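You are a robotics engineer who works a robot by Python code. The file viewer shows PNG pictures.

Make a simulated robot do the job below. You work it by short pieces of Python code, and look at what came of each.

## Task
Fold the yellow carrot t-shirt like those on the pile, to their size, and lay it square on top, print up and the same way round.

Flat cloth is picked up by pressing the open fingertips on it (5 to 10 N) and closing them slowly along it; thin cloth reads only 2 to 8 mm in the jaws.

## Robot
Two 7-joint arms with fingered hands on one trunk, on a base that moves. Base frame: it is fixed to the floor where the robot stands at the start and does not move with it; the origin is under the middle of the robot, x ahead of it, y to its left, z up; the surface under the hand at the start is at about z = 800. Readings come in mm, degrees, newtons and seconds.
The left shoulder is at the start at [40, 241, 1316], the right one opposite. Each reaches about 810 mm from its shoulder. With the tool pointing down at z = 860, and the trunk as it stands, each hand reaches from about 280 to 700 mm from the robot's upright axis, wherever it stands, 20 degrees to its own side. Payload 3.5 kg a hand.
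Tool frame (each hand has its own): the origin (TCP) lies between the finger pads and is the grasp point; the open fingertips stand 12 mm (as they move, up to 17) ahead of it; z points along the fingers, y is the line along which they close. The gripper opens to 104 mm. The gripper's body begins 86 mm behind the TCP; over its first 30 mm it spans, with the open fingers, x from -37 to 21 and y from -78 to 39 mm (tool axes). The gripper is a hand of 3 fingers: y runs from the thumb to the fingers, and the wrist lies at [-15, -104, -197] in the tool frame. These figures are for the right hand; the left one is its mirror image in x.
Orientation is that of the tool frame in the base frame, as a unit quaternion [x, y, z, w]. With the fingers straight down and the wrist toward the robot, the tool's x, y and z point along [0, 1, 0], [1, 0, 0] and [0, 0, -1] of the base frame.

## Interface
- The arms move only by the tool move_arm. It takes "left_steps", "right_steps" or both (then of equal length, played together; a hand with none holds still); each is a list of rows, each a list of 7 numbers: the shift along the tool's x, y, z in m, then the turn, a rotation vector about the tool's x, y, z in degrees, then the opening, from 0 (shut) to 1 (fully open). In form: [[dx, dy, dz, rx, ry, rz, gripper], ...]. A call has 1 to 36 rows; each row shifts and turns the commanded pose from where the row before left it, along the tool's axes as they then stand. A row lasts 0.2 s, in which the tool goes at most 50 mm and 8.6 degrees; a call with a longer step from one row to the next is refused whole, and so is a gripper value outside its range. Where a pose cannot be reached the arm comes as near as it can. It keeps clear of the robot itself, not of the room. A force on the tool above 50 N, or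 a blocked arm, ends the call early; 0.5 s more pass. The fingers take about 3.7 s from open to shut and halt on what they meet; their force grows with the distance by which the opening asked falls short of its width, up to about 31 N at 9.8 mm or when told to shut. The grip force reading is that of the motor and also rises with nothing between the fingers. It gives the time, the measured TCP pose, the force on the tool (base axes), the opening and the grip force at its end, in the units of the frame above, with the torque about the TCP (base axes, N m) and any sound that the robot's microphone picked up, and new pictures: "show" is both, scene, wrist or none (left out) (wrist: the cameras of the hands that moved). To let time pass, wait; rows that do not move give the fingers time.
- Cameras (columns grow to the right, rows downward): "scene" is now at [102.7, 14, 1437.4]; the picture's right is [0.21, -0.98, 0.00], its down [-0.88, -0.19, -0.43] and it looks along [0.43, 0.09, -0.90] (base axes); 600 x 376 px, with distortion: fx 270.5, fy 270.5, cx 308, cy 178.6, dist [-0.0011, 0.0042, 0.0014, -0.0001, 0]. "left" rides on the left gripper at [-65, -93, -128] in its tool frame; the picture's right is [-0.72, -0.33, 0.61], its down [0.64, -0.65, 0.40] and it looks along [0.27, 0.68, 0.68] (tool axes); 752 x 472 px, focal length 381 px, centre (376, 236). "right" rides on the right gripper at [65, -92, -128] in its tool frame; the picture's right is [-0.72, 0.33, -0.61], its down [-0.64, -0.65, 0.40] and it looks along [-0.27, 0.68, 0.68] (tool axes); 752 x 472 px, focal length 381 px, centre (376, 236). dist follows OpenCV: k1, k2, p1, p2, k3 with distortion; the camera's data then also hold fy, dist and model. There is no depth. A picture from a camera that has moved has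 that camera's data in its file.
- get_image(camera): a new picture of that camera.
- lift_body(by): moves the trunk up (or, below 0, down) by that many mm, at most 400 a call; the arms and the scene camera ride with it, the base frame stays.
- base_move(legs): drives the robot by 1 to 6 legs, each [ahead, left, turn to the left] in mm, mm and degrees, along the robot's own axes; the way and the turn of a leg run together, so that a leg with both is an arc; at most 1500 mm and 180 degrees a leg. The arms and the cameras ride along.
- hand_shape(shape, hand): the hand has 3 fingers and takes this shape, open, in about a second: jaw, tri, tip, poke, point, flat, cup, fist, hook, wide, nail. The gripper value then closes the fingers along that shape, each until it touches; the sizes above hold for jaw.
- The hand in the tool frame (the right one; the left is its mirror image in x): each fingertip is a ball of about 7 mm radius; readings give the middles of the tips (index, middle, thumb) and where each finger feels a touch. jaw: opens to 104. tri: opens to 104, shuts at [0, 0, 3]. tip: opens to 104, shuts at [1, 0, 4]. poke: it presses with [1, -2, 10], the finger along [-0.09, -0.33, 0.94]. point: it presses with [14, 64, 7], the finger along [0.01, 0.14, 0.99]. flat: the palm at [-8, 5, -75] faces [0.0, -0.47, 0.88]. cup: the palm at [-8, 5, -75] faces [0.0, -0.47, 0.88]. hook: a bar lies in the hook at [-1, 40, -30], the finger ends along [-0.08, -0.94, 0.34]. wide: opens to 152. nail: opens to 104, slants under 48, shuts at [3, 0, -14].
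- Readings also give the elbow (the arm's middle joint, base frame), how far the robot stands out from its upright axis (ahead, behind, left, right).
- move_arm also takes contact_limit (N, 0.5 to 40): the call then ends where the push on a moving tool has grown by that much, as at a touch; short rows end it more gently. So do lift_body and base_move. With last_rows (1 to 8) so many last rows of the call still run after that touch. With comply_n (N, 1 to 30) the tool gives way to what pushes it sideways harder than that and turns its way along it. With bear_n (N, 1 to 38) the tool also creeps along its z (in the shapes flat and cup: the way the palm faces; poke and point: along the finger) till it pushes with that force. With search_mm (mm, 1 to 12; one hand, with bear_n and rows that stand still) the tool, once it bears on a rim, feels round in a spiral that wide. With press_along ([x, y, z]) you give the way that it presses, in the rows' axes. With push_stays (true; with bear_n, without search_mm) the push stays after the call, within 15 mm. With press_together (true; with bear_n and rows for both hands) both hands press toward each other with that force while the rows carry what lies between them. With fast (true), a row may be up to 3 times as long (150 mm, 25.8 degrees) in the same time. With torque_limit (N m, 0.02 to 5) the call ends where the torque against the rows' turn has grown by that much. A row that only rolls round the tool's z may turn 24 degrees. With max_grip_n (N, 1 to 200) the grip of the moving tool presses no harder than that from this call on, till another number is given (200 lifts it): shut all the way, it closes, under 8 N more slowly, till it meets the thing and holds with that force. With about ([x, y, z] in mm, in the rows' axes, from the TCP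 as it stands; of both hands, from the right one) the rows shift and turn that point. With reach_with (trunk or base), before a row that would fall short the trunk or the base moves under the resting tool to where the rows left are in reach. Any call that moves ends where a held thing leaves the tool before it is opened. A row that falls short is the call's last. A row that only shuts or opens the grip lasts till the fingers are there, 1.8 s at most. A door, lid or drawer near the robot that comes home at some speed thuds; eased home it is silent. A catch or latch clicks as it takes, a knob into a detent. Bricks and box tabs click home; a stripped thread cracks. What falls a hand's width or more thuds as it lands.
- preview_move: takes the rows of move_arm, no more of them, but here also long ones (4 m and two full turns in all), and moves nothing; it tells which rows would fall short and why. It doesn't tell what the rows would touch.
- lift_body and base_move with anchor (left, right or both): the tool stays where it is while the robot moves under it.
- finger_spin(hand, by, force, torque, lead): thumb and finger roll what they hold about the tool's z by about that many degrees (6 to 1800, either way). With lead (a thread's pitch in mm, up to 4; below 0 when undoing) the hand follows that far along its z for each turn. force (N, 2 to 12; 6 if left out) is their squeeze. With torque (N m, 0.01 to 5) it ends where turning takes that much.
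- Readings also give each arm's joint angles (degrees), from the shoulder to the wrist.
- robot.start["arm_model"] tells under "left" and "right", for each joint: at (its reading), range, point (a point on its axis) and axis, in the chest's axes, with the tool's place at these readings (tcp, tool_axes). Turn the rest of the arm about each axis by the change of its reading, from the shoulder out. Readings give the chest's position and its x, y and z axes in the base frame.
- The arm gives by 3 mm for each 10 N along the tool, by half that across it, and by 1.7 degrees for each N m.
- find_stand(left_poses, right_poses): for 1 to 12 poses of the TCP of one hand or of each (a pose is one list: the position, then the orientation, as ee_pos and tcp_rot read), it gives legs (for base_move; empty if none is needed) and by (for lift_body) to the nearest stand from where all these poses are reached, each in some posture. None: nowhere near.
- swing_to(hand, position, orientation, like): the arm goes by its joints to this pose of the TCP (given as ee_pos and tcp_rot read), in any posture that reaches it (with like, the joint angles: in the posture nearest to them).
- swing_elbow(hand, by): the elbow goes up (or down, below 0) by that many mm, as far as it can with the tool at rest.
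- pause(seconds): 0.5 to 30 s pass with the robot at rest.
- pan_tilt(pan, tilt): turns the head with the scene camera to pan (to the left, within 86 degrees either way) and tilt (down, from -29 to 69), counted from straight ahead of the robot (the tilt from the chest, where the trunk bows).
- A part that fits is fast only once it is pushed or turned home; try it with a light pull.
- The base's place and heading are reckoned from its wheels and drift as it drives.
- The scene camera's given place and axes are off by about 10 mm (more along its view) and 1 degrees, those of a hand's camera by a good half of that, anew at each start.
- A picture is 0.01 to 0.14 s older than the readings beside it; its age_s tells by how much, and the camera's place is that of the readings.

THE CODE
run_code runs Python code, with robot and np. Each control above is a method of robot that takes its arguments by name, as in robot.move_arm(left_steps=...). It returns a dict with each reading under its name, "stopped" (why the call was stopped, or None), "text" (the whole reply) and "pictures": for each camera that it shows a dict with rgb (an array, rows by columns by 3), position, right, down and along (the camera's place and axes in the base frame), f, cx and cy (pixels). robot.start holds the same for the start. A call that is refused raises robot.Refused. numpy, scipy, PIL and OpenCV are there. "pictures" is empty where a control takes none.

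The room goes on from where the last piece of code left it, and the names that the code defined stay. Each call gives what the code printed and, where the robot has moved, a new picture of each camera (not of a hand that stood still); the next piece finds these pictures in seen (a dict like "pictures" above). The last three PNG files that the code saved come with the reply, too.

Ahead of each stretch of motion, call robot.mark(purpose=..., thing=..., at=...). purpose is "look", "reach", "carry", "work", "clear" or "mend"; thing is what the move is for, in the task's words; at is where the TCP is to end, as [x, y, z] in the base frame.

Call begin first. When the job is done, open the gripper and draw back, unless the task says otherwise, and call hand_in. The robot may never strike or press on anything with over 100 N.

Request:
begin()

```text
The code runs in /workdir/runs/start0.
t: 0.0
left_ee_pos: [379.9, 153.5, 1047.0]
left_tcp_rot: [0.707, 0.708, 0.0, 0.0]
left_force: [0.0, 0.0, 0.0]
left_ft_torque: [0.0, 0.0, 0.0]
left_gripper_width: 103.7
left_grasp_force: 0.1
left_shape: jaw
left_fingertips: [[-6.4, 58.6, 3.2], [11.4, 58.2, 3.6], [-0.3, -58.5, 1.5]]
left_joint angles: [34.3, 34.7, -44.7, 139.3, 20.2, -108.3, 58.4]
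left_elbow: [192.0, 395.0, 1104.0]
right_ee_pos: [445.0, -158.9, 1088.4]
right_tcp_rot: [0.707, 0.707, 0.0, 0.0]
right_force: [0.0, 0.0, 0.0]
right_ft_torque: [0.0, 0.0, 0.0]
right_gripper_width: 103.5
right_grasp_force: 0.1
right_shape: jaw
right_fingertips: [[6.1, 57.6, 2.4], [-11.0, 59.0, 4.2], [-0.3, -59.2, 2.6]]
right_joint angles: [61.4, 42.4, -60.2, 127.4, 39.2, -97.3, 67.8]
right_elbow: [251.0, -425.0, 1202.0]
trunk travel left (down, up): [-411.0, 343.0]
robot x, y, heading: [-0.1, 1.0, -0.0]
stands out: [520.0, 240.0, 470.0, 500.0]
chest position: [20.2, 0.0, 1316.9]
chest axes: [[0.9984, 0.0, -0.056], [0.0, 1.0, 0.0], [0.056, 0.0, 0.9984]]
head pan, tilt: [11.9, 64.2]
at 0 s; pictures: scene, right, left
```

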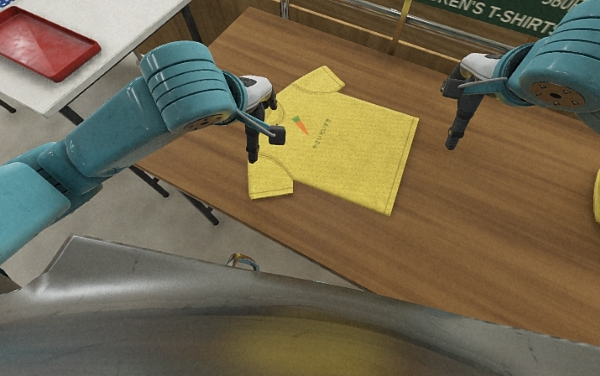

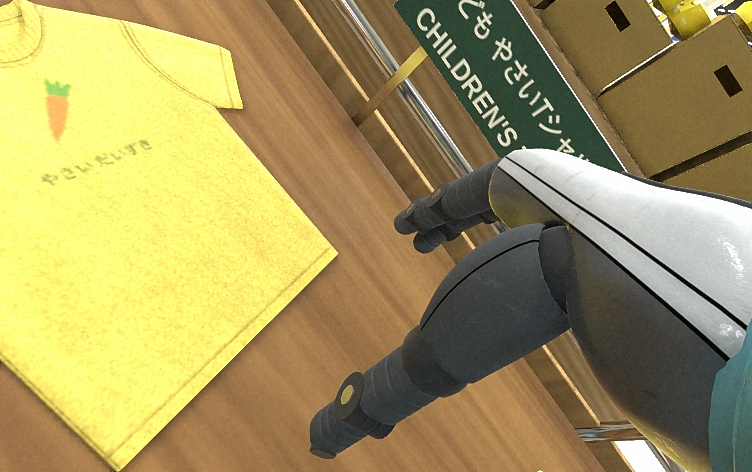

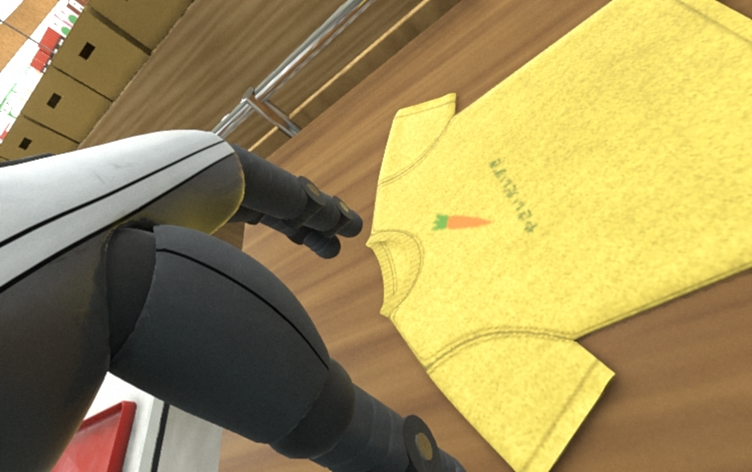

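```python
import numpy as np, cv2, json
from PIL import Image
print(robot.start.keys())
for k,v in robot.start['pictures'].items():
    print(k,{a:(b if a!='rgb' else b.shape) for a,b in v.items()})
print(robot.start['arm_model'])
P0=robot.start['pictures']
robot.mark(purpose="look",thing="pile of t-shirts",at=[445,-159,1088])
r=robot.pan_tilt(pan=-35,tilt=60)
print(r['text'])
P1=r['pictures']['scene']
Image.fromarray(P1['rgb']).resize((1800,1128),Image.LANCZOS).save('a.png')
```

```text
dict_keys(['stopped', 'text', 't', 'left_ee_pos', 'left_tcp_rot', 'left_force', 'left_ft_torque', 'left_gripper_width', 'left_grasp_force', 'left_shape', 'left_fingertips', 'left_joint angles', 'left_elbow', 'right_ee_pos', 'right_tcp_rot', 'right_force', 'right_ft_torque', 'right_gripper_width', 'right_grasp_force', 'right_shape', 'right_fingertips', 'right_joint angles', 'right_elbow', 'trunk travel left (down, up)', 'robot x, y, heading', 'stands out', 'chest position', 'chest axes', 'head pan, tilt', 'pictures', 'arm_model'])
scene {'position': array([ 102.7,   14. , 1437.4]), 'right': array([ 0.2062, -0.9785,  0.    ]), 'down': array([-0.8812, -0.1857, -0.4348]), 'along': array([ 0.4255,  0.0897, -0.9005]), 'f': 270.5, 'cx': 308.0, 'cy': 178.6, 'fy': 270.5, 'dist': array([-0.0011,  0.0042,  0.0014, -0.0001,  0.    ]), 'model': 'radial', 'age_s': 0.087, 'rgb': (376, 600, 3)}
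right {'position': array([ 353.1,  -94.5, 1216.2]), 'right': array([ 0.326 , -0.7196,  0.6131]), 'down': array([-0.6541, -0.6399, -0.4033]), 'along': array([ 0.6825, -0.2696, -0.6793]), 'f': 380.8, 'cx': 376.0, 'cy': 236.0, 'age_s': 0.086, 'rgb': (472, 752, 3)}
left {'position': array([ 287.9,   88. , 1176.8]), 'right': array([-0.3264, -0.7192, -0.6134]), 'down': array([-0.6535,  0.6405, -0.4034]), 'along': array([ 0.683 ,  0.2691, -0.6791]), 'f': 380.8, 'cx': 376.0, 'cy': 236.0, 'age_s': 0.084, 'rgb': (472, 752, 3)}
{'left': {'at': [34.28, 34.68, -44.74, 139.34, 20.25, -108.31, 58.44], 'range': [[-66.0, 170.0], [-23.0, 147.0], [-147.0, 147.0], [2.0, 144.0], [-164.0, 164.0], [-115.0, 115.0], [-172.0, 172.0]], 'point': [[20.0, 173.5, 0.0], [20.0, 240.5, 0.0], [61.9, 292.0, -61.5], [183.0, 395.5, -203.0], [225.3, 321.5, -164.2], [259.0, 168.4, -58.1], [294.5, 168.4, -100.1]], 'axis': [[0.0, -1.0, 0.0], [0.8263, 0.0, 0.5632], [-0.4631, -0.5689, 0.6796], [-0.3541, -0.5841, -0.7304], [-0.178, 0.8088, -0.5605], [-0.6499, -0.5243, -0.5501], [-0.6455, -0.0012, 0.7637]], 'slides': [False, False, False, False, False, False, False], 'tcp': [374.3, 153.5, -249.2], 'tool_axes': [[-0.0016, 1.0, 0.0002], [0.9984, 0.0016, 0.0559], [0.0559, 0.0002, -0.9984]]}, 'right': {'at': [61.41, 42.4, -60.21, 127.39, 39.16, -97.34, 67.84], 'range': [[-66.0, 170.0], [-23.0, 147.0], [-147.0, 147.0], [2.0, 144.0], [-164.0, 164.0], [-115.0, 115.0], [-172.0, 172.0]], 'point': [[20.0, -173.5, 0.0], [20.0, -240.5, 0.0], [78.7, -301.5, -32.0], [237.2, -425.5, -102.1], [283.2, -347.8, -77.3], [321.7, -173.9, -13.2], [357.2, -173.9, -55.2]], 'axis': [[0.0, -1.0, 0.0], [-0.4786, 0.0, -0.878], [0.6484, -0.6743, -0.3534], [0.1212, -0.3669, 0.9223], [0.2034, 0.9186, 0.3387], [0.7075, -0.377, 0.5977], [0.6452, -0.0003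, -0.764]], 'slides': [False, False, False, False, False, False, False], 'tcp': [436.9, -158.9, -204.3], 'tool_axes': [[0.0, 1.0, -0.0003], [0.9985, 0.0, 0.0555], [0.0555, -0.0003, -0.9985]]}}
t: 1.6
left_ee_pos: [379.9, 153.5, 1047.0]
left_tcp_rot: [0.707, 0.708, 0.0, 0.0]
left_force: [0.0, -0.6, -0.2]
left_ft_torque: [0.08, -0.01, 0.04]
left_gripper_width: 103.7
left_grasp_force: 0.1
left_shape: jaw
left_fingertips: [[-6.4, 58.6, 3.2], [11.4, 58.2, 3.6], [-0.3, -58.5, 1.5]]
left_joint angles: [34.3, 34.7, -44.7, 139.3, 20.2, -108.3, 58.4]
left_elbow: [192.0, 395.0, 1104.0]
right_ee_pos: [445.0, -158.9, 1088.4]
right_tcp_rot: [0.707, 0.707, 0.0, 0.0]
right_force: [0.2, 0.0, 0.0]
right_ft_torque: [0.0, 0.03, 0.01]
right_gripper_width: 103.5
right_grasp_force: 0.0
right_shape: jaw
right_fingertips: [[6.1, 57.6, 2.4], [-11.0, 59.0, 4.2], [-0.3, -59.2, 2.6]]
right_joint angles: [61.4, 42.4, -60.2, 127.4, 39.2, -97.3, 67.8]
right_elbow: [251.0, -425.0, 1202.0]
trunk travel left (down, up): [-411.0, 343.0]
robot x, y, heading: [-0.1, 1.0, -0.0]
stands out: [520.0, 240.0, 470.0, 500.0]
chest position: [20.1, 0.0, 1316.9]
chest axes: [[0.9984, 0.0, -0.056], [0.0, 1.0, 0.0], [0.056, 0.0, 0.9984]]
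head pan, tilt: [-35.0, 60.1]
at 2 s; pictures: scene, a.png
```

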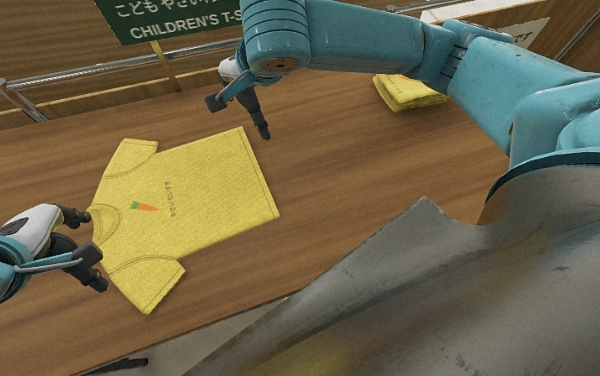

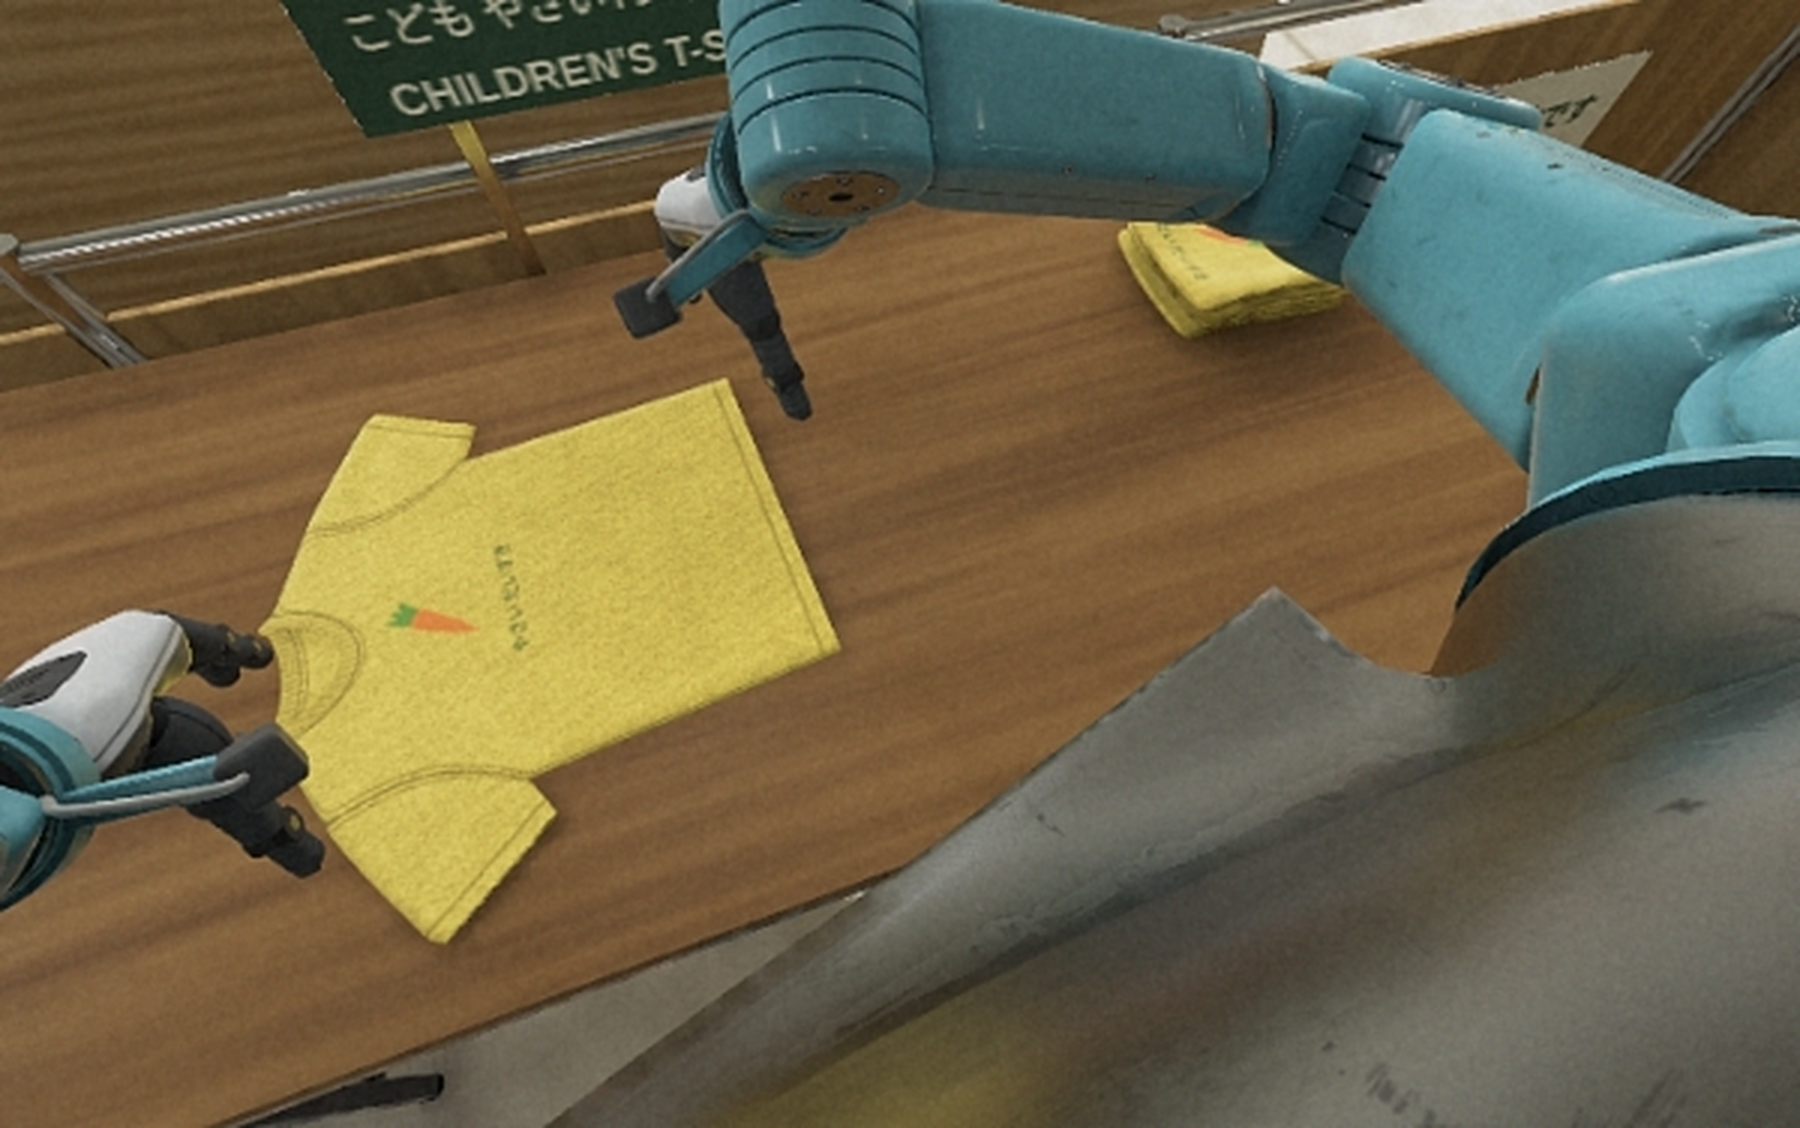

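```python
from scipy.spatial.transform import Rotation as R
def proj(P,X):
    X=np.asarray(X,float); d=X-P['position']
    x=d@P['right']; y=d@P['down']; z=d@P['along']
    x=x/z;y=y/z
    if 'dist' in P and P['dist'] is not None:
        k1,k2,p1,p2,k3=P['dist']; r2=x*x+y*y
        rad=1+k1*r2+k2*r2**2+k3*r2**3
        x,y=x*rad+2*p1*x*y+p2*(r2+2*x*x), y*rad+p1*(r2+2*y*y)+2*p2*x*y
    u=P['f']*x+P['cx']; v=P.get('fy',P['f'])*y+P['cy']
    u=np.where(z>0,u,-1e4)
    return np.stack([u,v],-1)
def ray(P,u,v):
    x=(u-P['cx'])/P['f']; y=(v-P['cy'])/P.get('fy',P['f'])
    if 'dist' in P:
        K=np.eye(3); x,y=cv2.undistortPoints(np.array([[[x,y]]],float),K,np.array(P['dist']))[0,0]
    d=x*P['right']+y*P['down']+P['along']; return d/np.linalg.norm(d)
def hit(P,u,v,z=800):
    d=ray(P,u,v); t=(z-P['position'][2])/d[2]; return P['position']+t*d
def ortho(P,z=800,xr=(200,900),yr=(-800,450),s=1.2,grid=50):
    xs=np.arange(xr[1],xr[0],-1/s); ys=np.arange(yr[1],yr[0],-1/s)
    Y,X=np.meshgrid(ys,xs); pts=np.stack([X,Y,np.full_like(X,z)],-1)
    uv=proj(P,pts).astype(np.float32)
    im=cv2.remap(P['rgb'],uv[...,0],uv[...,1],cv2.INTER_CUBIC)
    im=np.ascontiguousarray(im)
    if grid:
        ov=im.copy()
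        for x in range(int(np.ceil(xr[0]/grid))*grid,xr[1]+1,grid):
            r=int(round((xr[1]-x)*s)); cv2.line(ov,(0,r),(im.shape[1],r),(255,255,255),1)
        for y in range(int(np.ceil(yr[0]/grid))*grid,yr[1]+1,grid):
            c=int(round((yr[1]-y)*s)); cv2.line(ov,(c,0),(c,im.shape[0]),(255,255,255),1)
        im=cv2.addWeighted(im,0.7,ov,0.3,0)
        for x in range(int(np.ceil(xr[0]/grid))*grid,xr[1]+1,grid):
            r=int(round((xr[1]-x)*s)); cv2.putText(im,str(x),(2,r-2),0,0.4,(0,255,255),1)
        for y in range(int(np.ceil(yr[0]/grid))*grid,yr[1]+1,grid):
            c=int(round((yr[1]-y)*s)); cv2.putText(im,str(y),(c+2,12),0,0.4,(0,255,255),1)
    return im
def save(im,n): Image.fromarray(im).save(n)
save(ortho(P1),'a.png')
save(ortho(P0['scene']),'b.png')
save(np.hstack([ortho(P0['left'],yr=(-250,400)),ortho(P0['right'],yr=(-250,400))]),'c.png')
```

```text
at 2 s; pictures: a.png, b.png, c.png
```

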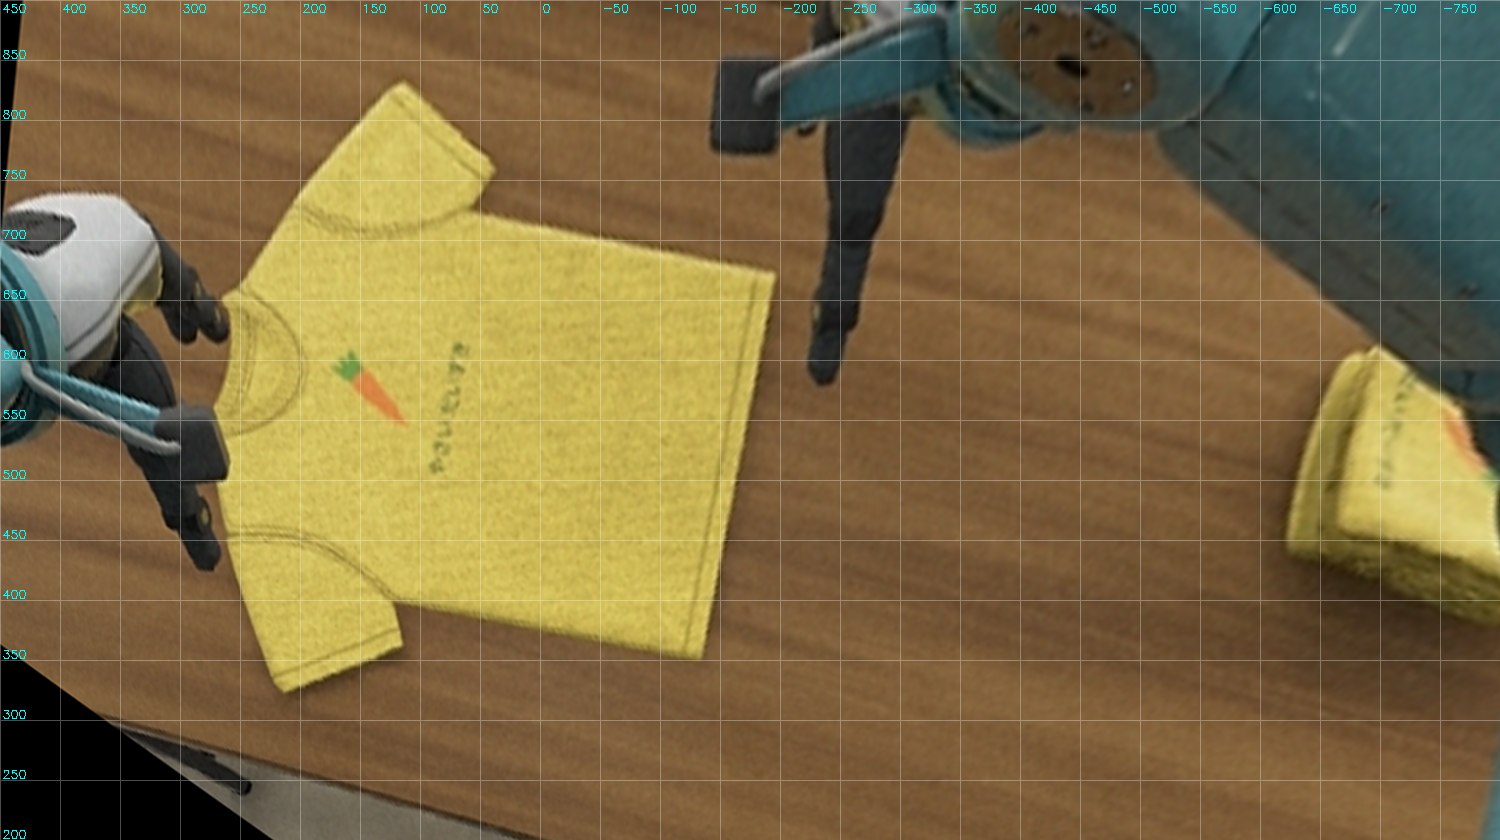

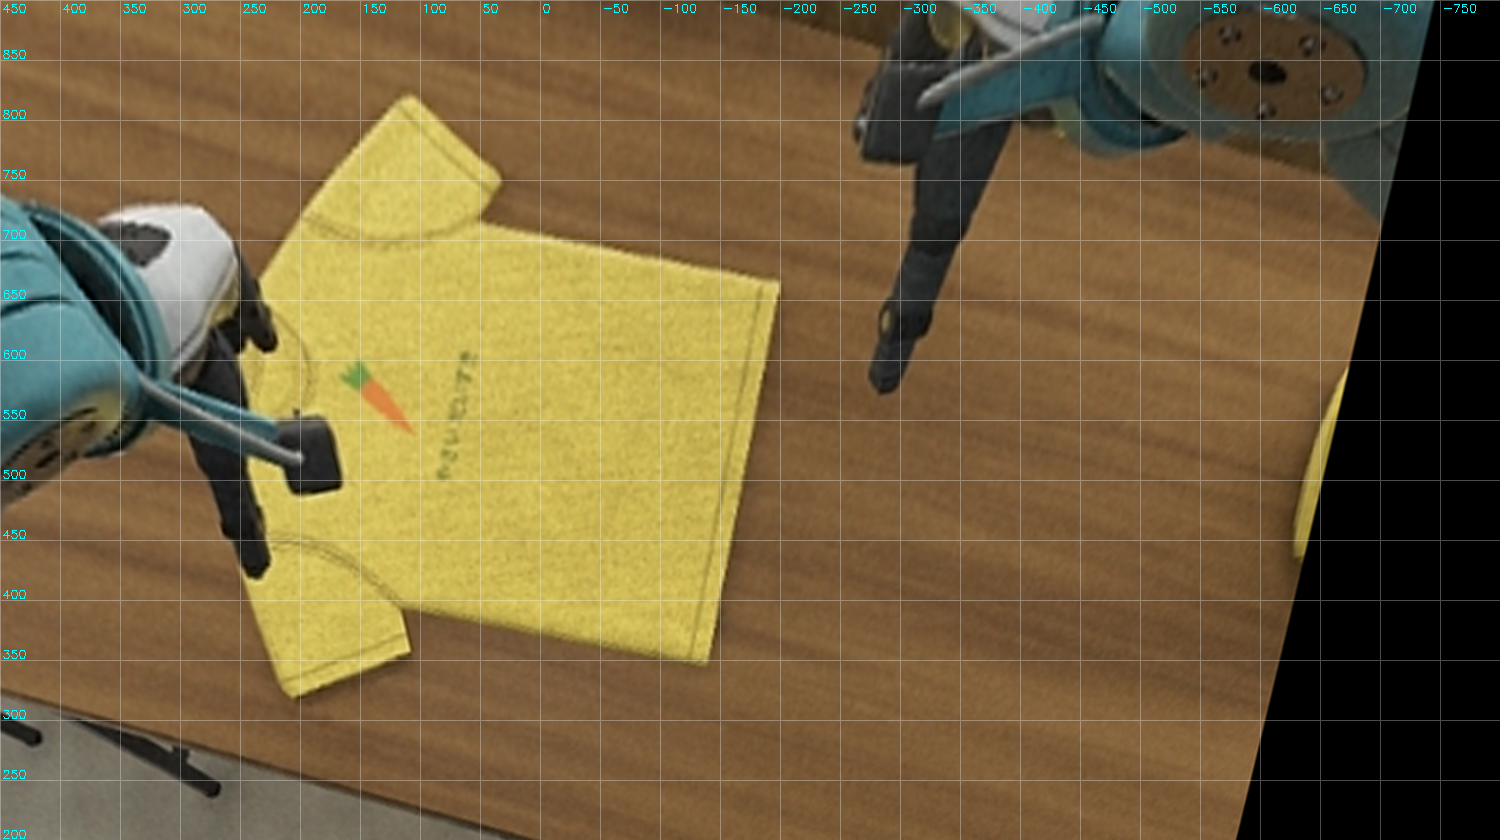

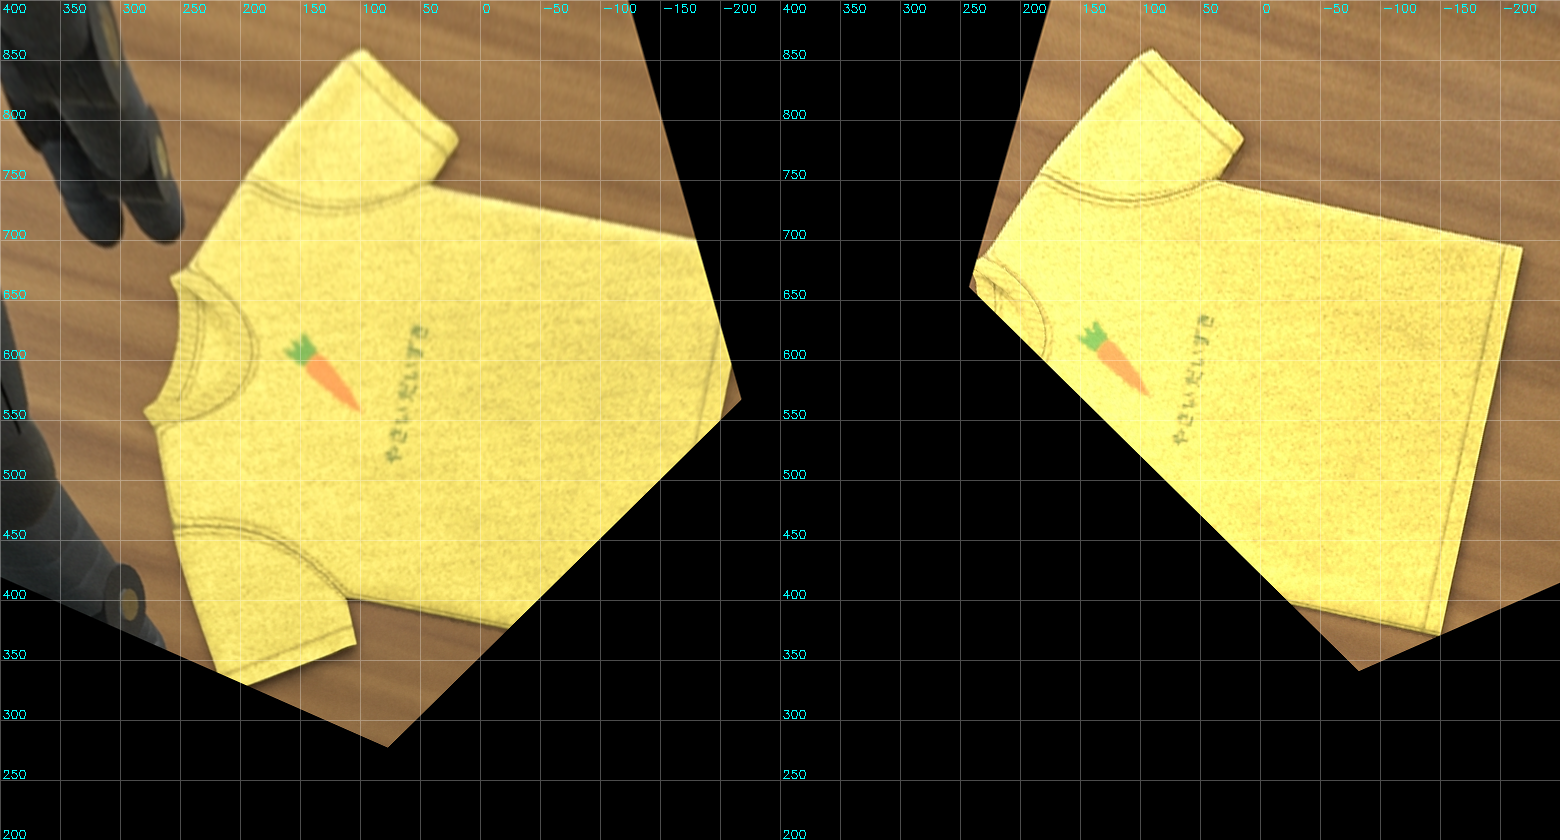

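```python
def avg(cam,n=8):
    Ps=[robot.get_image(camera=cam) for i in range(n)]
    Ps=[p['pictures'][cam] if 'pictures' in p else p for p in Ps]
    P=dict(Ps[-1]); P['rgb']=np.mean([p['rgb'].astype(float) for p in Ps],0).round().astype(np.uint8); return P
t=robot.get_image(camera='scene'); print(t.keys())
S1=avg('scene'); L0=avg('left'); R0=avg('right')
print({a:b for a,b in S1.items() if a!='rgb'})
def ymask(im):
    f=im.astype(float); return (f[...,1]-f[...,2]>60)&(f[...,1]>0.8*f[...,0])
# height by matching silhouettes and print in ortho views
for z in (795,800,805,810,815,820,825):
    out=[]
    for P in (L0,R0,S1):
        o=ortho(P,z=z,xr=(450,700),yr=(0,220),s=2,grid=0).astype(float)
        m=(o[...,0]-o[...,1]>45)&(o[...,0]>190)
        n,lab,st,c=cv2.connectedComponentsWithStats(m.astype(np.uint8)); i=1+np.argmax(st[1:,4])
        out.append((round(700-c[i][1]/2,1),round(220-c[i][0]/2,1)))
    print(z,out)
def crop(P,x0,y0,x1,y1,k=6):
    return cv2.resize(P['rgb'][y0:y1,x0:x1],None,fx=k,fy=k,interpolation=cv2.INTER_CUBIC)
save(crop(S1,350,50,470,130,10),'a.png')
```

```text
dict_keys(['stopped', 'text', 'taken', 'pictures'])
{'position': array([  96.6,  -42.6, 1442.5]), 'right': array([-0.5742, -0.8187,  0.    ]), 'down': array([-0.7096,  0.4977, -0.4987]), 'along': array([ 0.4083, -0.2864, -0.8668]), 'f': 270.5, 'cx': 308.0, 'cy': 178.6, 'fy': 270.5, 'dist': array([-0.0011,  0.0042,  0.0014, -0.0001,  0.    ]), 'model': 'radial', 'age_s': 0.074}
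795 [(np.float64(586.9), np.float64(124.8)), (np.float64(598.7), np.float64(119.2)), (np.float64(573.2), np.float64(136.9))]
800 [(np.float64(583.0), np.float64(124.3)), (np.float64(595.8), np.float64(116.6)), (np.float64(569.5), np.float64(135.5))]
805 [(np.float64(579.1), np.float64(123.9)), (np.float64(592.9), np.float64(114.1)), (np.float64(565.9), np.float64(134.1))]
810 [(np.float64(575.2), np.float64(123.3)), (np.float64(589.9), np.float64(111.6)), (np.float64(562.2), np.float64(132.8))]
815 [(np.float64(571.3), np.float64(122.9)), (np.float64(587.0), np.float64(109.1)), (np.float64(558.5), np.float64(131.4))]
820 [(np.float64(567.3), np.float64(122.4)), (np.float64(584.1), np.float64(106.5)), (np.float64(554.8), np.float64(130.0))]
825 [(np.float64(563.5), np.float64(122.0)), (np.float64(581.2), np.float64(104.0)), (np.float64(551.1), np.float64(128.6))]
at 2 s; pictures: a.png
```

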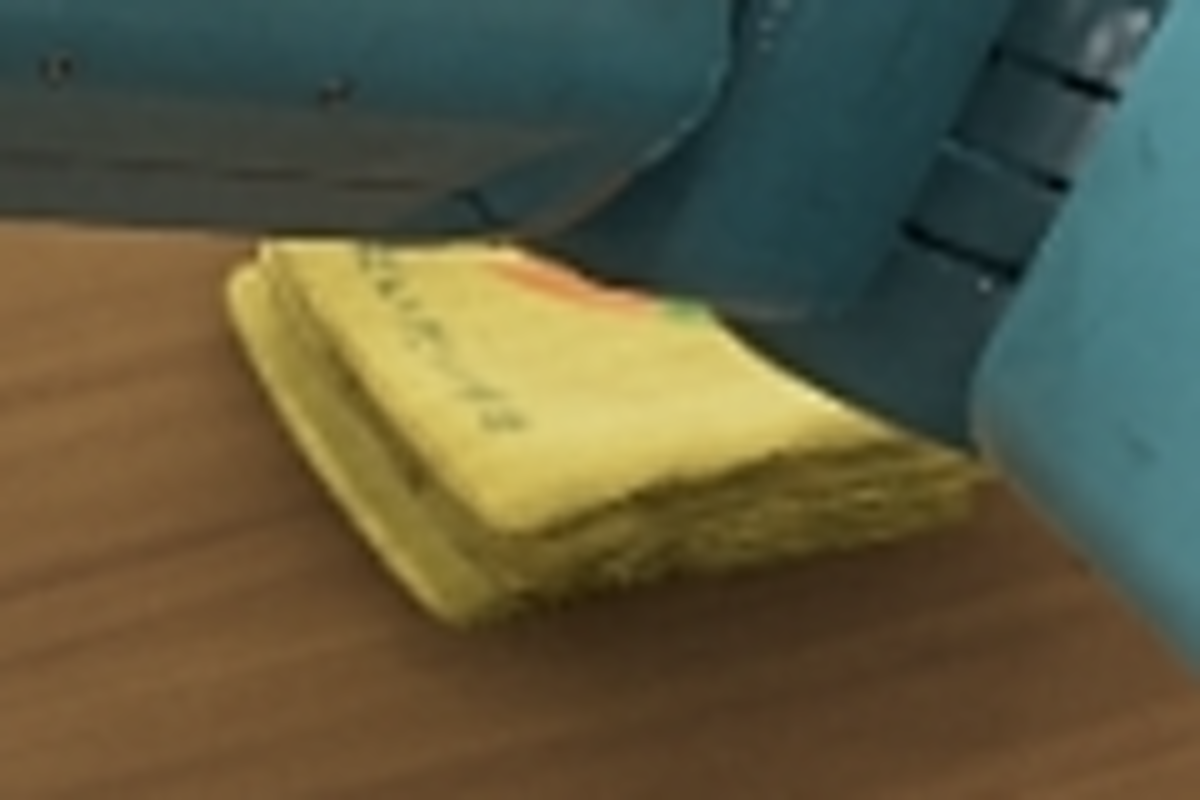

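```python
from scipy.spatial.transform import Slerp
ST=dict(r)
def upd(r):
    for k,v in r.items():
        if k not in('pictures','text'): ST[k]=v
    return r
def cur(h): return np.array(ST[h+'_ee_pos'],float), R.from_quat(ST[h+'_tcp_rot'])
RD=R.from_matrix(np.array([[0,1,0],[1,0,0],[0,0,-1.]]).T)
def ori(yaw=0,tilt=0,roll=0):
    # yaw: heading of tool y (thumb->fingers); tilt>0: fingers point toward that heading; roll about heading axis
    return R.from_euler('z',yaw,degrees=True)*R.from_euler('x',roll,degrees=True)*R.from_euler('y',-tilt,degrees=True)*RD
def rows_from(p,Q,poses):
    out=[]
    for (p2,Q2,g) in poses:
        d=Q.inv().apply(np.array(p2,float)-p)/1000; w=(Q.inv()*Q2).as_rotvec(degrees=True)
        out.append([*map(float,d),*map(float,w),float(np.clip(g,0,1))]); p=np.array(p2,float);Q=Q2
    return out
def prev(L=None,Rr=None):
    kw={}
    if L: kw['left_steps']=rows_from(*cur('left'),L)
    if Rr: kw['right_steps']=rows_from(*cur('right'),Rr)
    return robot.preview_move(**kw)
t=prev([([675,225,810],ori(-11),.5)],[([600,-163,810],ori(-11),.5)])
print(t)
print(robot.find_stand(left_poses=[[675,225,810,*ori(-11).as_quat()]],right_poses=[[600,-163,810,*ori(-11).as_quat()]]))
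for x in (620,640,660):
    print(x,prev([([x,225,810],ori(-11),.5)])['text'])
for z in (820,840,850):
    save(ortho(S1,z=z,xr=(330,680),yr=(-900,-550),s=2.5,grid=50),f'p{z}.png')
```

```text
{'stopped': None, 'text': 'left hand would fall short: row 1 (row 1: the arm is stretched; short by 36.0 mm and 1.0 degrees; the last pose is in reach with the trunk moved by -150.0 mm; with reach_with the robot looks for a place from which the rows are in reach)\nleft fingertips at the last pose, as now bent (base frame): [[731.0, 208.0, 807.0], [735.0, 225.0, 806.0], [617.0, 236.0, 808.0]]\nright fingertips at the last pose, as now bent (base frame): [[658.0, -168.0, 807.0], [656.0, -185.0, 806.0], [542.0, -152.0, 808.0]]', 'left hand would fall short': 'row 1 (row 1: the arm is stretched; short by 36.0 mm and 1.0 degrees; the last pose is in reach with the trunk moved by -150.0 mm; with reach_with the robot looks for a place from which the rows are in reach)', 'left fingertips at the last pose, as now bent (base frame)': [[731.0, 208.0, 807.0], [735.0, 225.0, 806.0], [617.0, 236.0, 808.0]], 'right fingertips at the last pose, as now bent (base frame)': [[658.0, -168.0, 807.0], [656.0, -185.0, 806.0], [542.0, -152.0, 808.0]], 'pictures': {}}
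{'stopped': None, 'text': 'legs: []\nby: -300.0', 'legs': [], 'by': -300.0, 'pictures': {}}
620 every row is in reach
left fingertips at the last pose, as now bent (base frame): [[676.0, 208.0, 807.0], [680.0, 225.0, 806.0], [562.0, 236.0, 808.0]]
640 left hand would fall short: row 1 (row 1: the arm is stretched; short by 6.0 mm and 0.0 degrees; the last pose is in reach with the trunk moved by -100.0 mm; with reach_with the robot looks for a place from which the rows are in reach)
left fingertips at the last pose, as now bent (base frame): [[696.0, 208.0, 807.0], [700.0, 225.0, 806.0], [582.0, 236.0, 808.0]]
660 left hand would fall short: row 1 (row 1: the arm is stretched; short by 22.0 mm and 1.0 degrees; the last pose is in reach with the trunk moved by -100.0 mm; with reach_with the robot looks for a place from which the rows are in reach)
left fingertips at the last pose, as now bent (base frame): [[716.0, 208.0, 807.0], [720.0, 225.0, 806.0], [602.0, 236.0, 808.0]]
at 2 s; pictures: scene, p820.png, p840.png, p850.png
```

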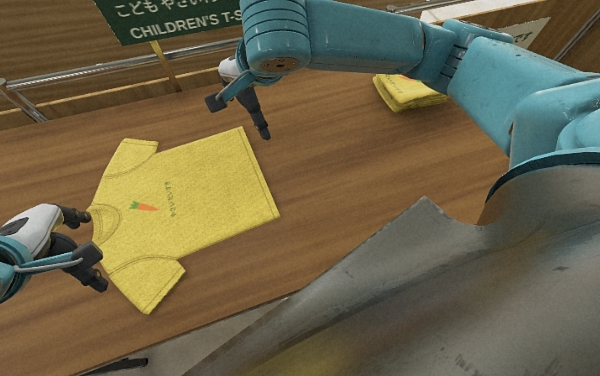

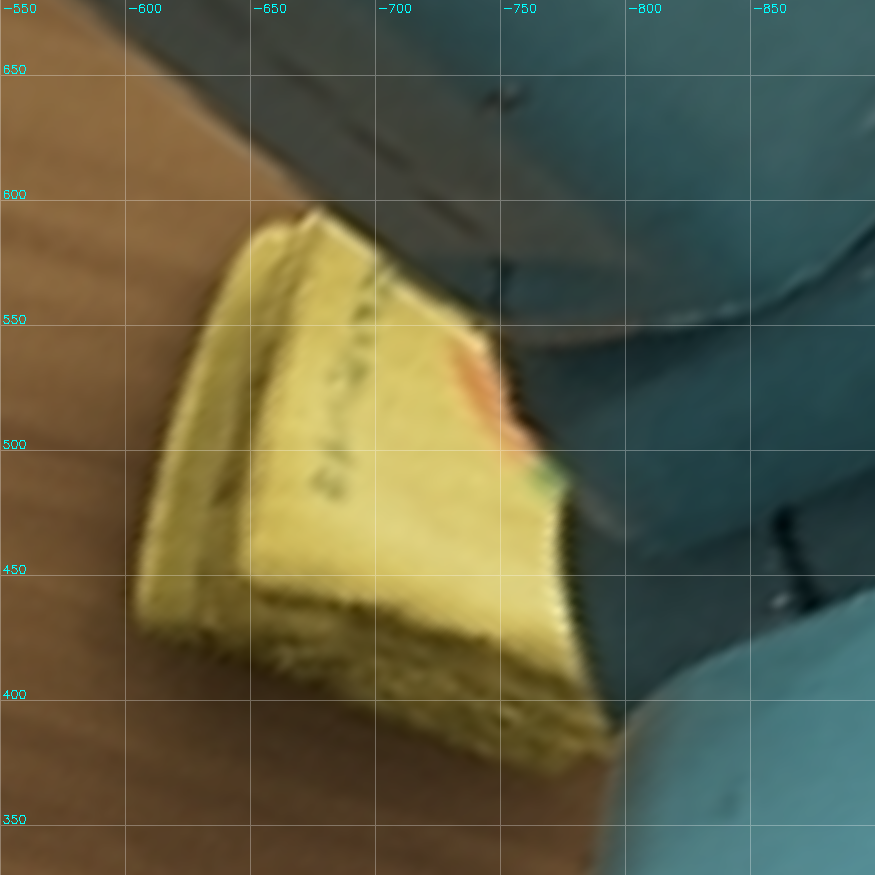

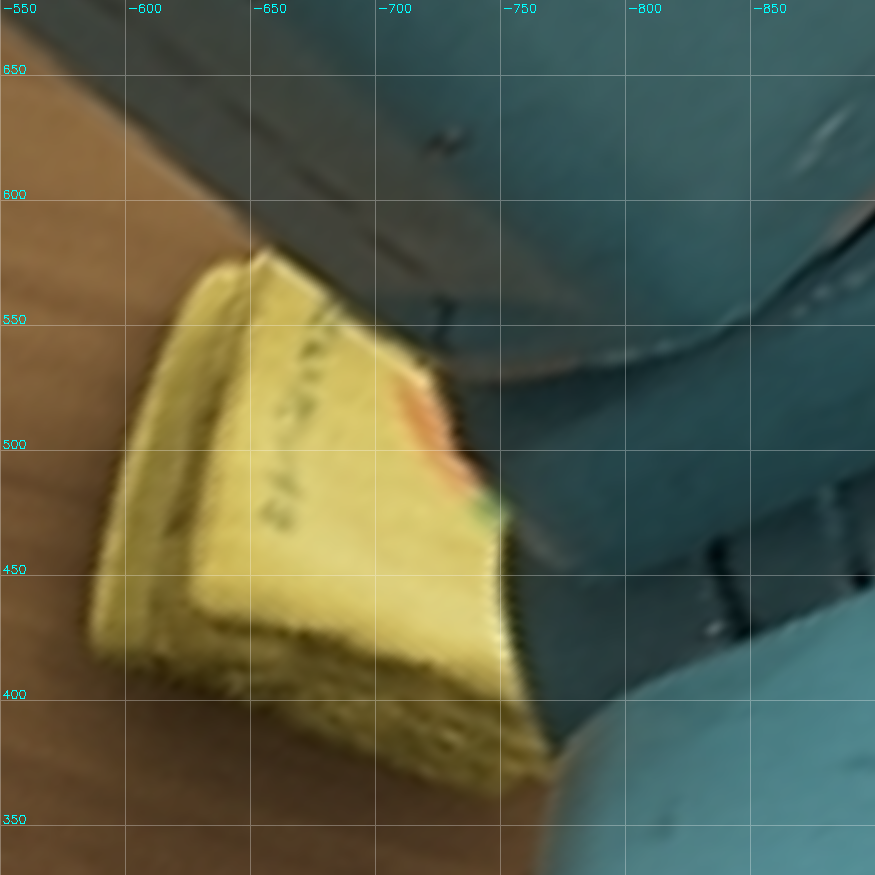

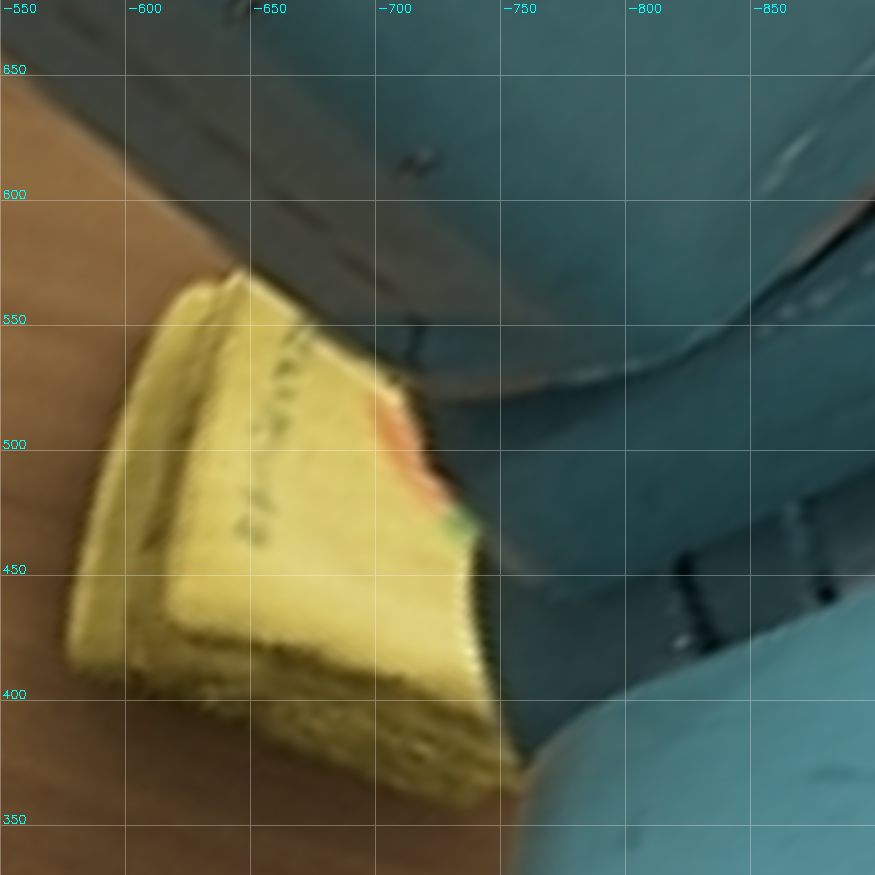

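```python
from scipy.interpolate import PchipInterpolator
def gcur(h): return GR[h]
GR={'left':1.0,'right':1.0}
def ease(n):
    t=np.arange(1,n+1)/n
    a=min(0.3,2.0/n) if n>3 else 0.3
    tt=np.linspace(0,1,501); v=np.minimum(1,np.minimum(tt/a,(1-tt)/a))+0.05; s=np.concatenate([[0],np.cumsum((v[1:]+v[:-1])/2)]); s/=s[-1]
    return np.interp(t,tt,s)
def path(h,wps,n,knots=None,start=None,lin=False):
    p,Q=cur(h) if start is None else start
    Ps=np.array([p]+[np.array(w[0],float) for w in wps]); Qs=R.concatenate([Q]+[w[1] for w in wps]); G=[GR[h]]+[w[2] for w in wps]
    if knots is None:
        d=np.linalg.norm(np.diff(Ps,axis=0),axis=1)+1e-3; knots=np.concatenate([[0],np.cumsum(d)])/d.sum()
    s=np.clip(ease(n),0,1); knots=np.array(knots,float); knots[-1]=1
    f=PchipInterpolator(knots,Ps) if (len(Ps)>2 and not lin) else (lambda x: np.array([np.interp(x,knots,Ps[:,i]) for i in range(3)]))
    sl=Slerp(knots,Qs)
    return [(f(x),sl(x),float(np.interp(x,knots,G))) for x in s]
def brief(r):
    print('stopped:',r['stopped'],'t',r.get('t'))
    for h in('left','right'):
        if h+'_ee_pos' in r: print(h,r[h+'_ee_pos'],'F',r[h+'_force'],'w',r[h+'_gripper_width'],'g',r[h+'_grasp_force'],'elb',r[h+'_elbow'],'q',r[h+'_joint angles'])
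    ex={k:v for k,v in r.items() if not any(k.endswith(e) for e in('ee_pos','tcp_rot','_force','torque','width','shape','fingertips','angles','elbow','text','pictures','stopped','axes')) and k!='t'}
    print(ex)
def go(L=None,Rr=None,sL=None,sR=None,**kw):
    if L: kw['left_steps']=rows_from(*(sL or cur('left')),L)
    if Rr: kw['right_steps']=rows_from(*(sR or cur('right')),Rr)
    r=upd(robot.move_arm(**kw))
    if L: GR['left']=L[-1][2]
    if Rr: GR['right']=Rr[-1][2]
    brief(r); return r
robot.mark(purpose="reach",thing="yellow carrot t-shirt",at=[600,-160,1085])
r=go(path('left',[([660,222,1047],ori(-11),.6)],10),path('right',[([600,-160,1085],ori(-11),.6)],10))
S2=avg('scene',12); L1=avg('left',4); R1=avg('right',4)
save(crop(S2,350,40,470,130,10),'a.png')
```

```text
stopped: None t 4.1
left [659.5, 222.3, 1046.7] F [-0.2, -0.4, 0.4] w 59.3 g 0.1 elb [298.0, 337.0, 1188.0] q [62.5, 22.1, -39.2, 62.9, 39.2, -69.2, 10.7]
right [599.8, -160.0, 1085.1] F [-0.7, 0.1, -0.2] w 59.1 g 0.1 elb [305.0, -351.0, 1220.0] q [70.6, 26.2, -61.8, 86.1, 35.3, -86.8, 59.1]
{"left joints allow a turn about the tool's z of": [40.0, -70.0], "right joints allow a turn about the tool's z of": [80.0, -100.0], 'trunk travel left (down, up)': [-411.0, 343.0], 'robot x, y, heading': [-0.1, 1.0, -0.0], 'stands out': [730.0, 240.0, 410.0, 430.0], 'chest position': [20.1, 0.0, 1316.6], 'head pan, tilt': [-35.1, 60.1]}
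at 4 s; pictures: scene, right, left, a.png
```

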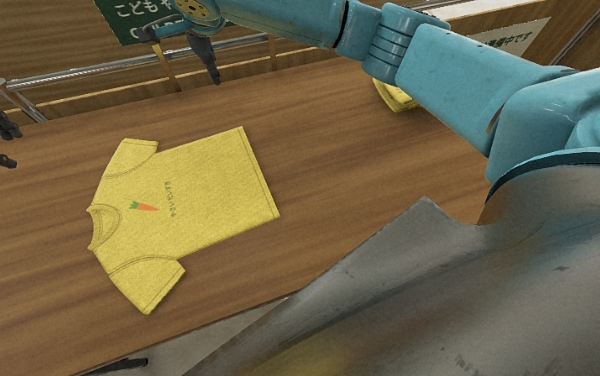

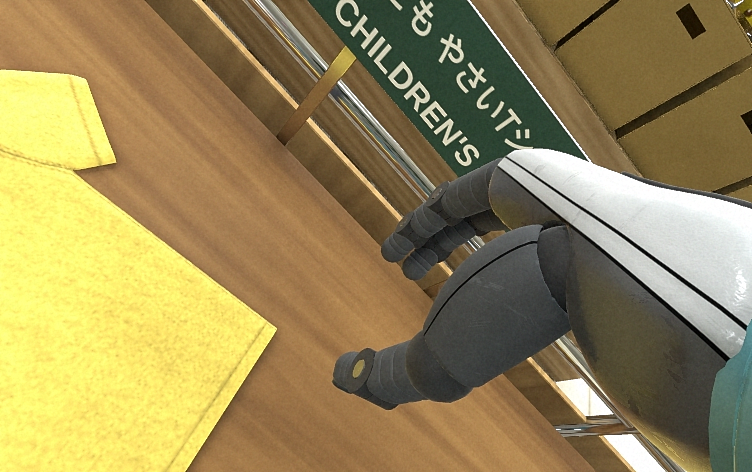

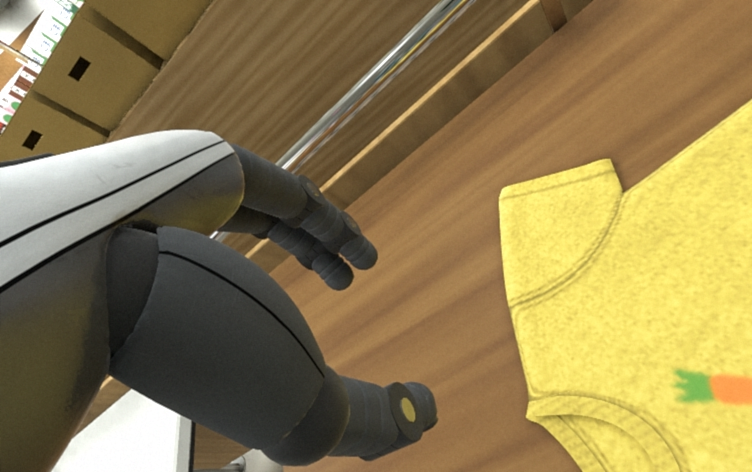

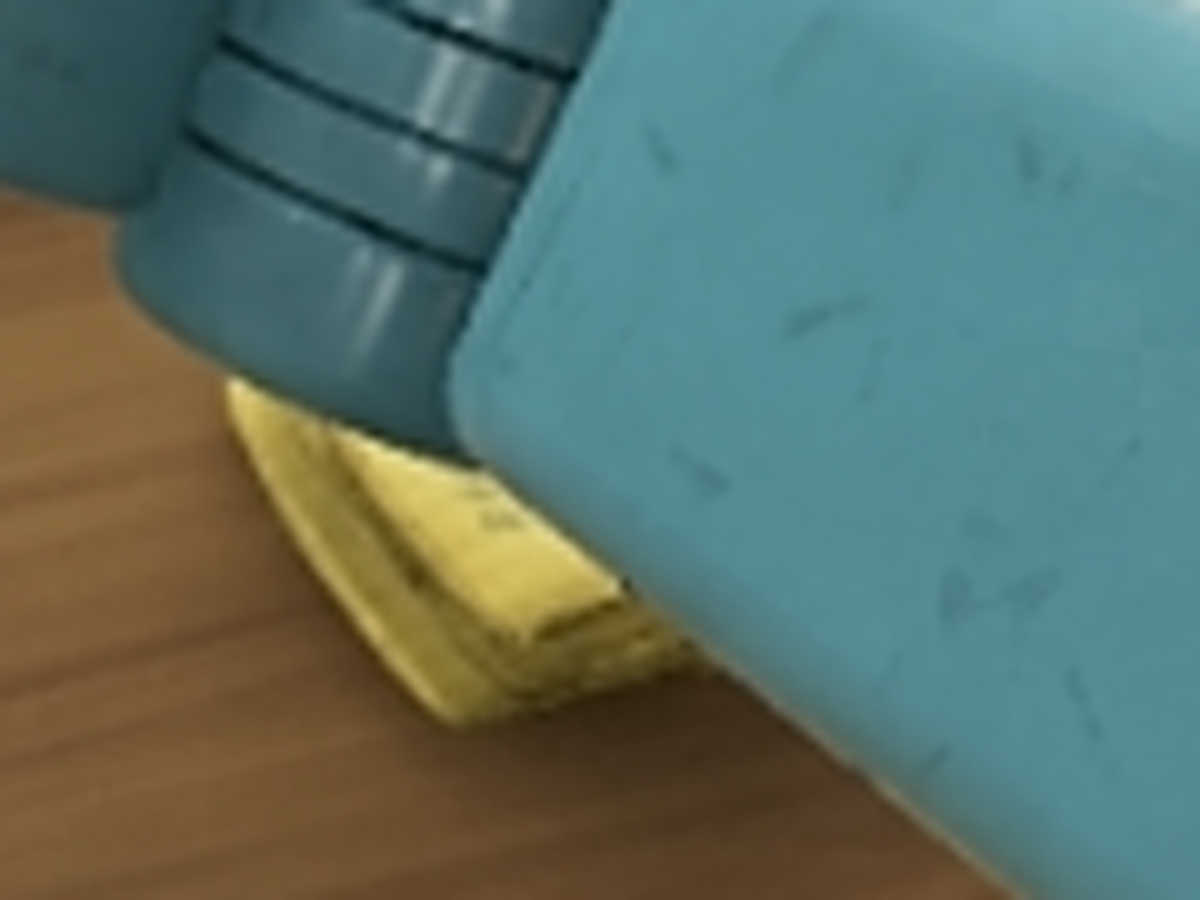

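```python
STa=dict(ST)
def mark_tips(P,st,h):
    im=P['rgb'].copy(); im=cv2.resize(im,None,fx=2,fy=2,interpolation=cv2.INTER_CUBIC)
    p=np.array(st[h+'_ee_pos']);Q=R.from_quat(st[h+'_tcp_rot'])
    for tp in st[h+'_fingertips']:
        X=p+Q.apply(tp); uv=proj(P,X); rad=7*P['f']/((X-P['position'])@P['along'])
        cv2.circle(im,(int(round(uv[0]*2+.5)),int(round(uv[1]*2+.5))),int(rad*2),(255,0,0),1); print(h,tp,uv.round(1))
    return im
a=mark_tips(L1,STa,'left'); b=mark_tips(R1,STa,'right')
save(np.hstack([a[350:944,500:1100],b[350:944,500:1100]]),'a.png')
save(np.hstack([ortho(L1,xr=(300,900),yr=(-250,330),s=1.3),ortho(R1,xr=(300,900),yr=(-250,330),s=1.3)]),'b.png')
save(ortho(S2,xr=(300,900),yr=(-250,330),s=2),'c.png')
```

```text
left [-5.7, 37.3, 3.3] [369.3 251.2]
left [10.8, 37.6, 3.9] [347.3 271.1]
left [-0.3, -36.5, 2.2] [418.5 390.7]
right [6.1, 38.0, 3.8] [383.1 247. ]
right [-11.1, 37.3, 3.7] [406.5 268.8]
right [-0.2, -37.2, 3.0] [334.  391.2]
at 4 s; pictures: a.png, b.png, c.png
```

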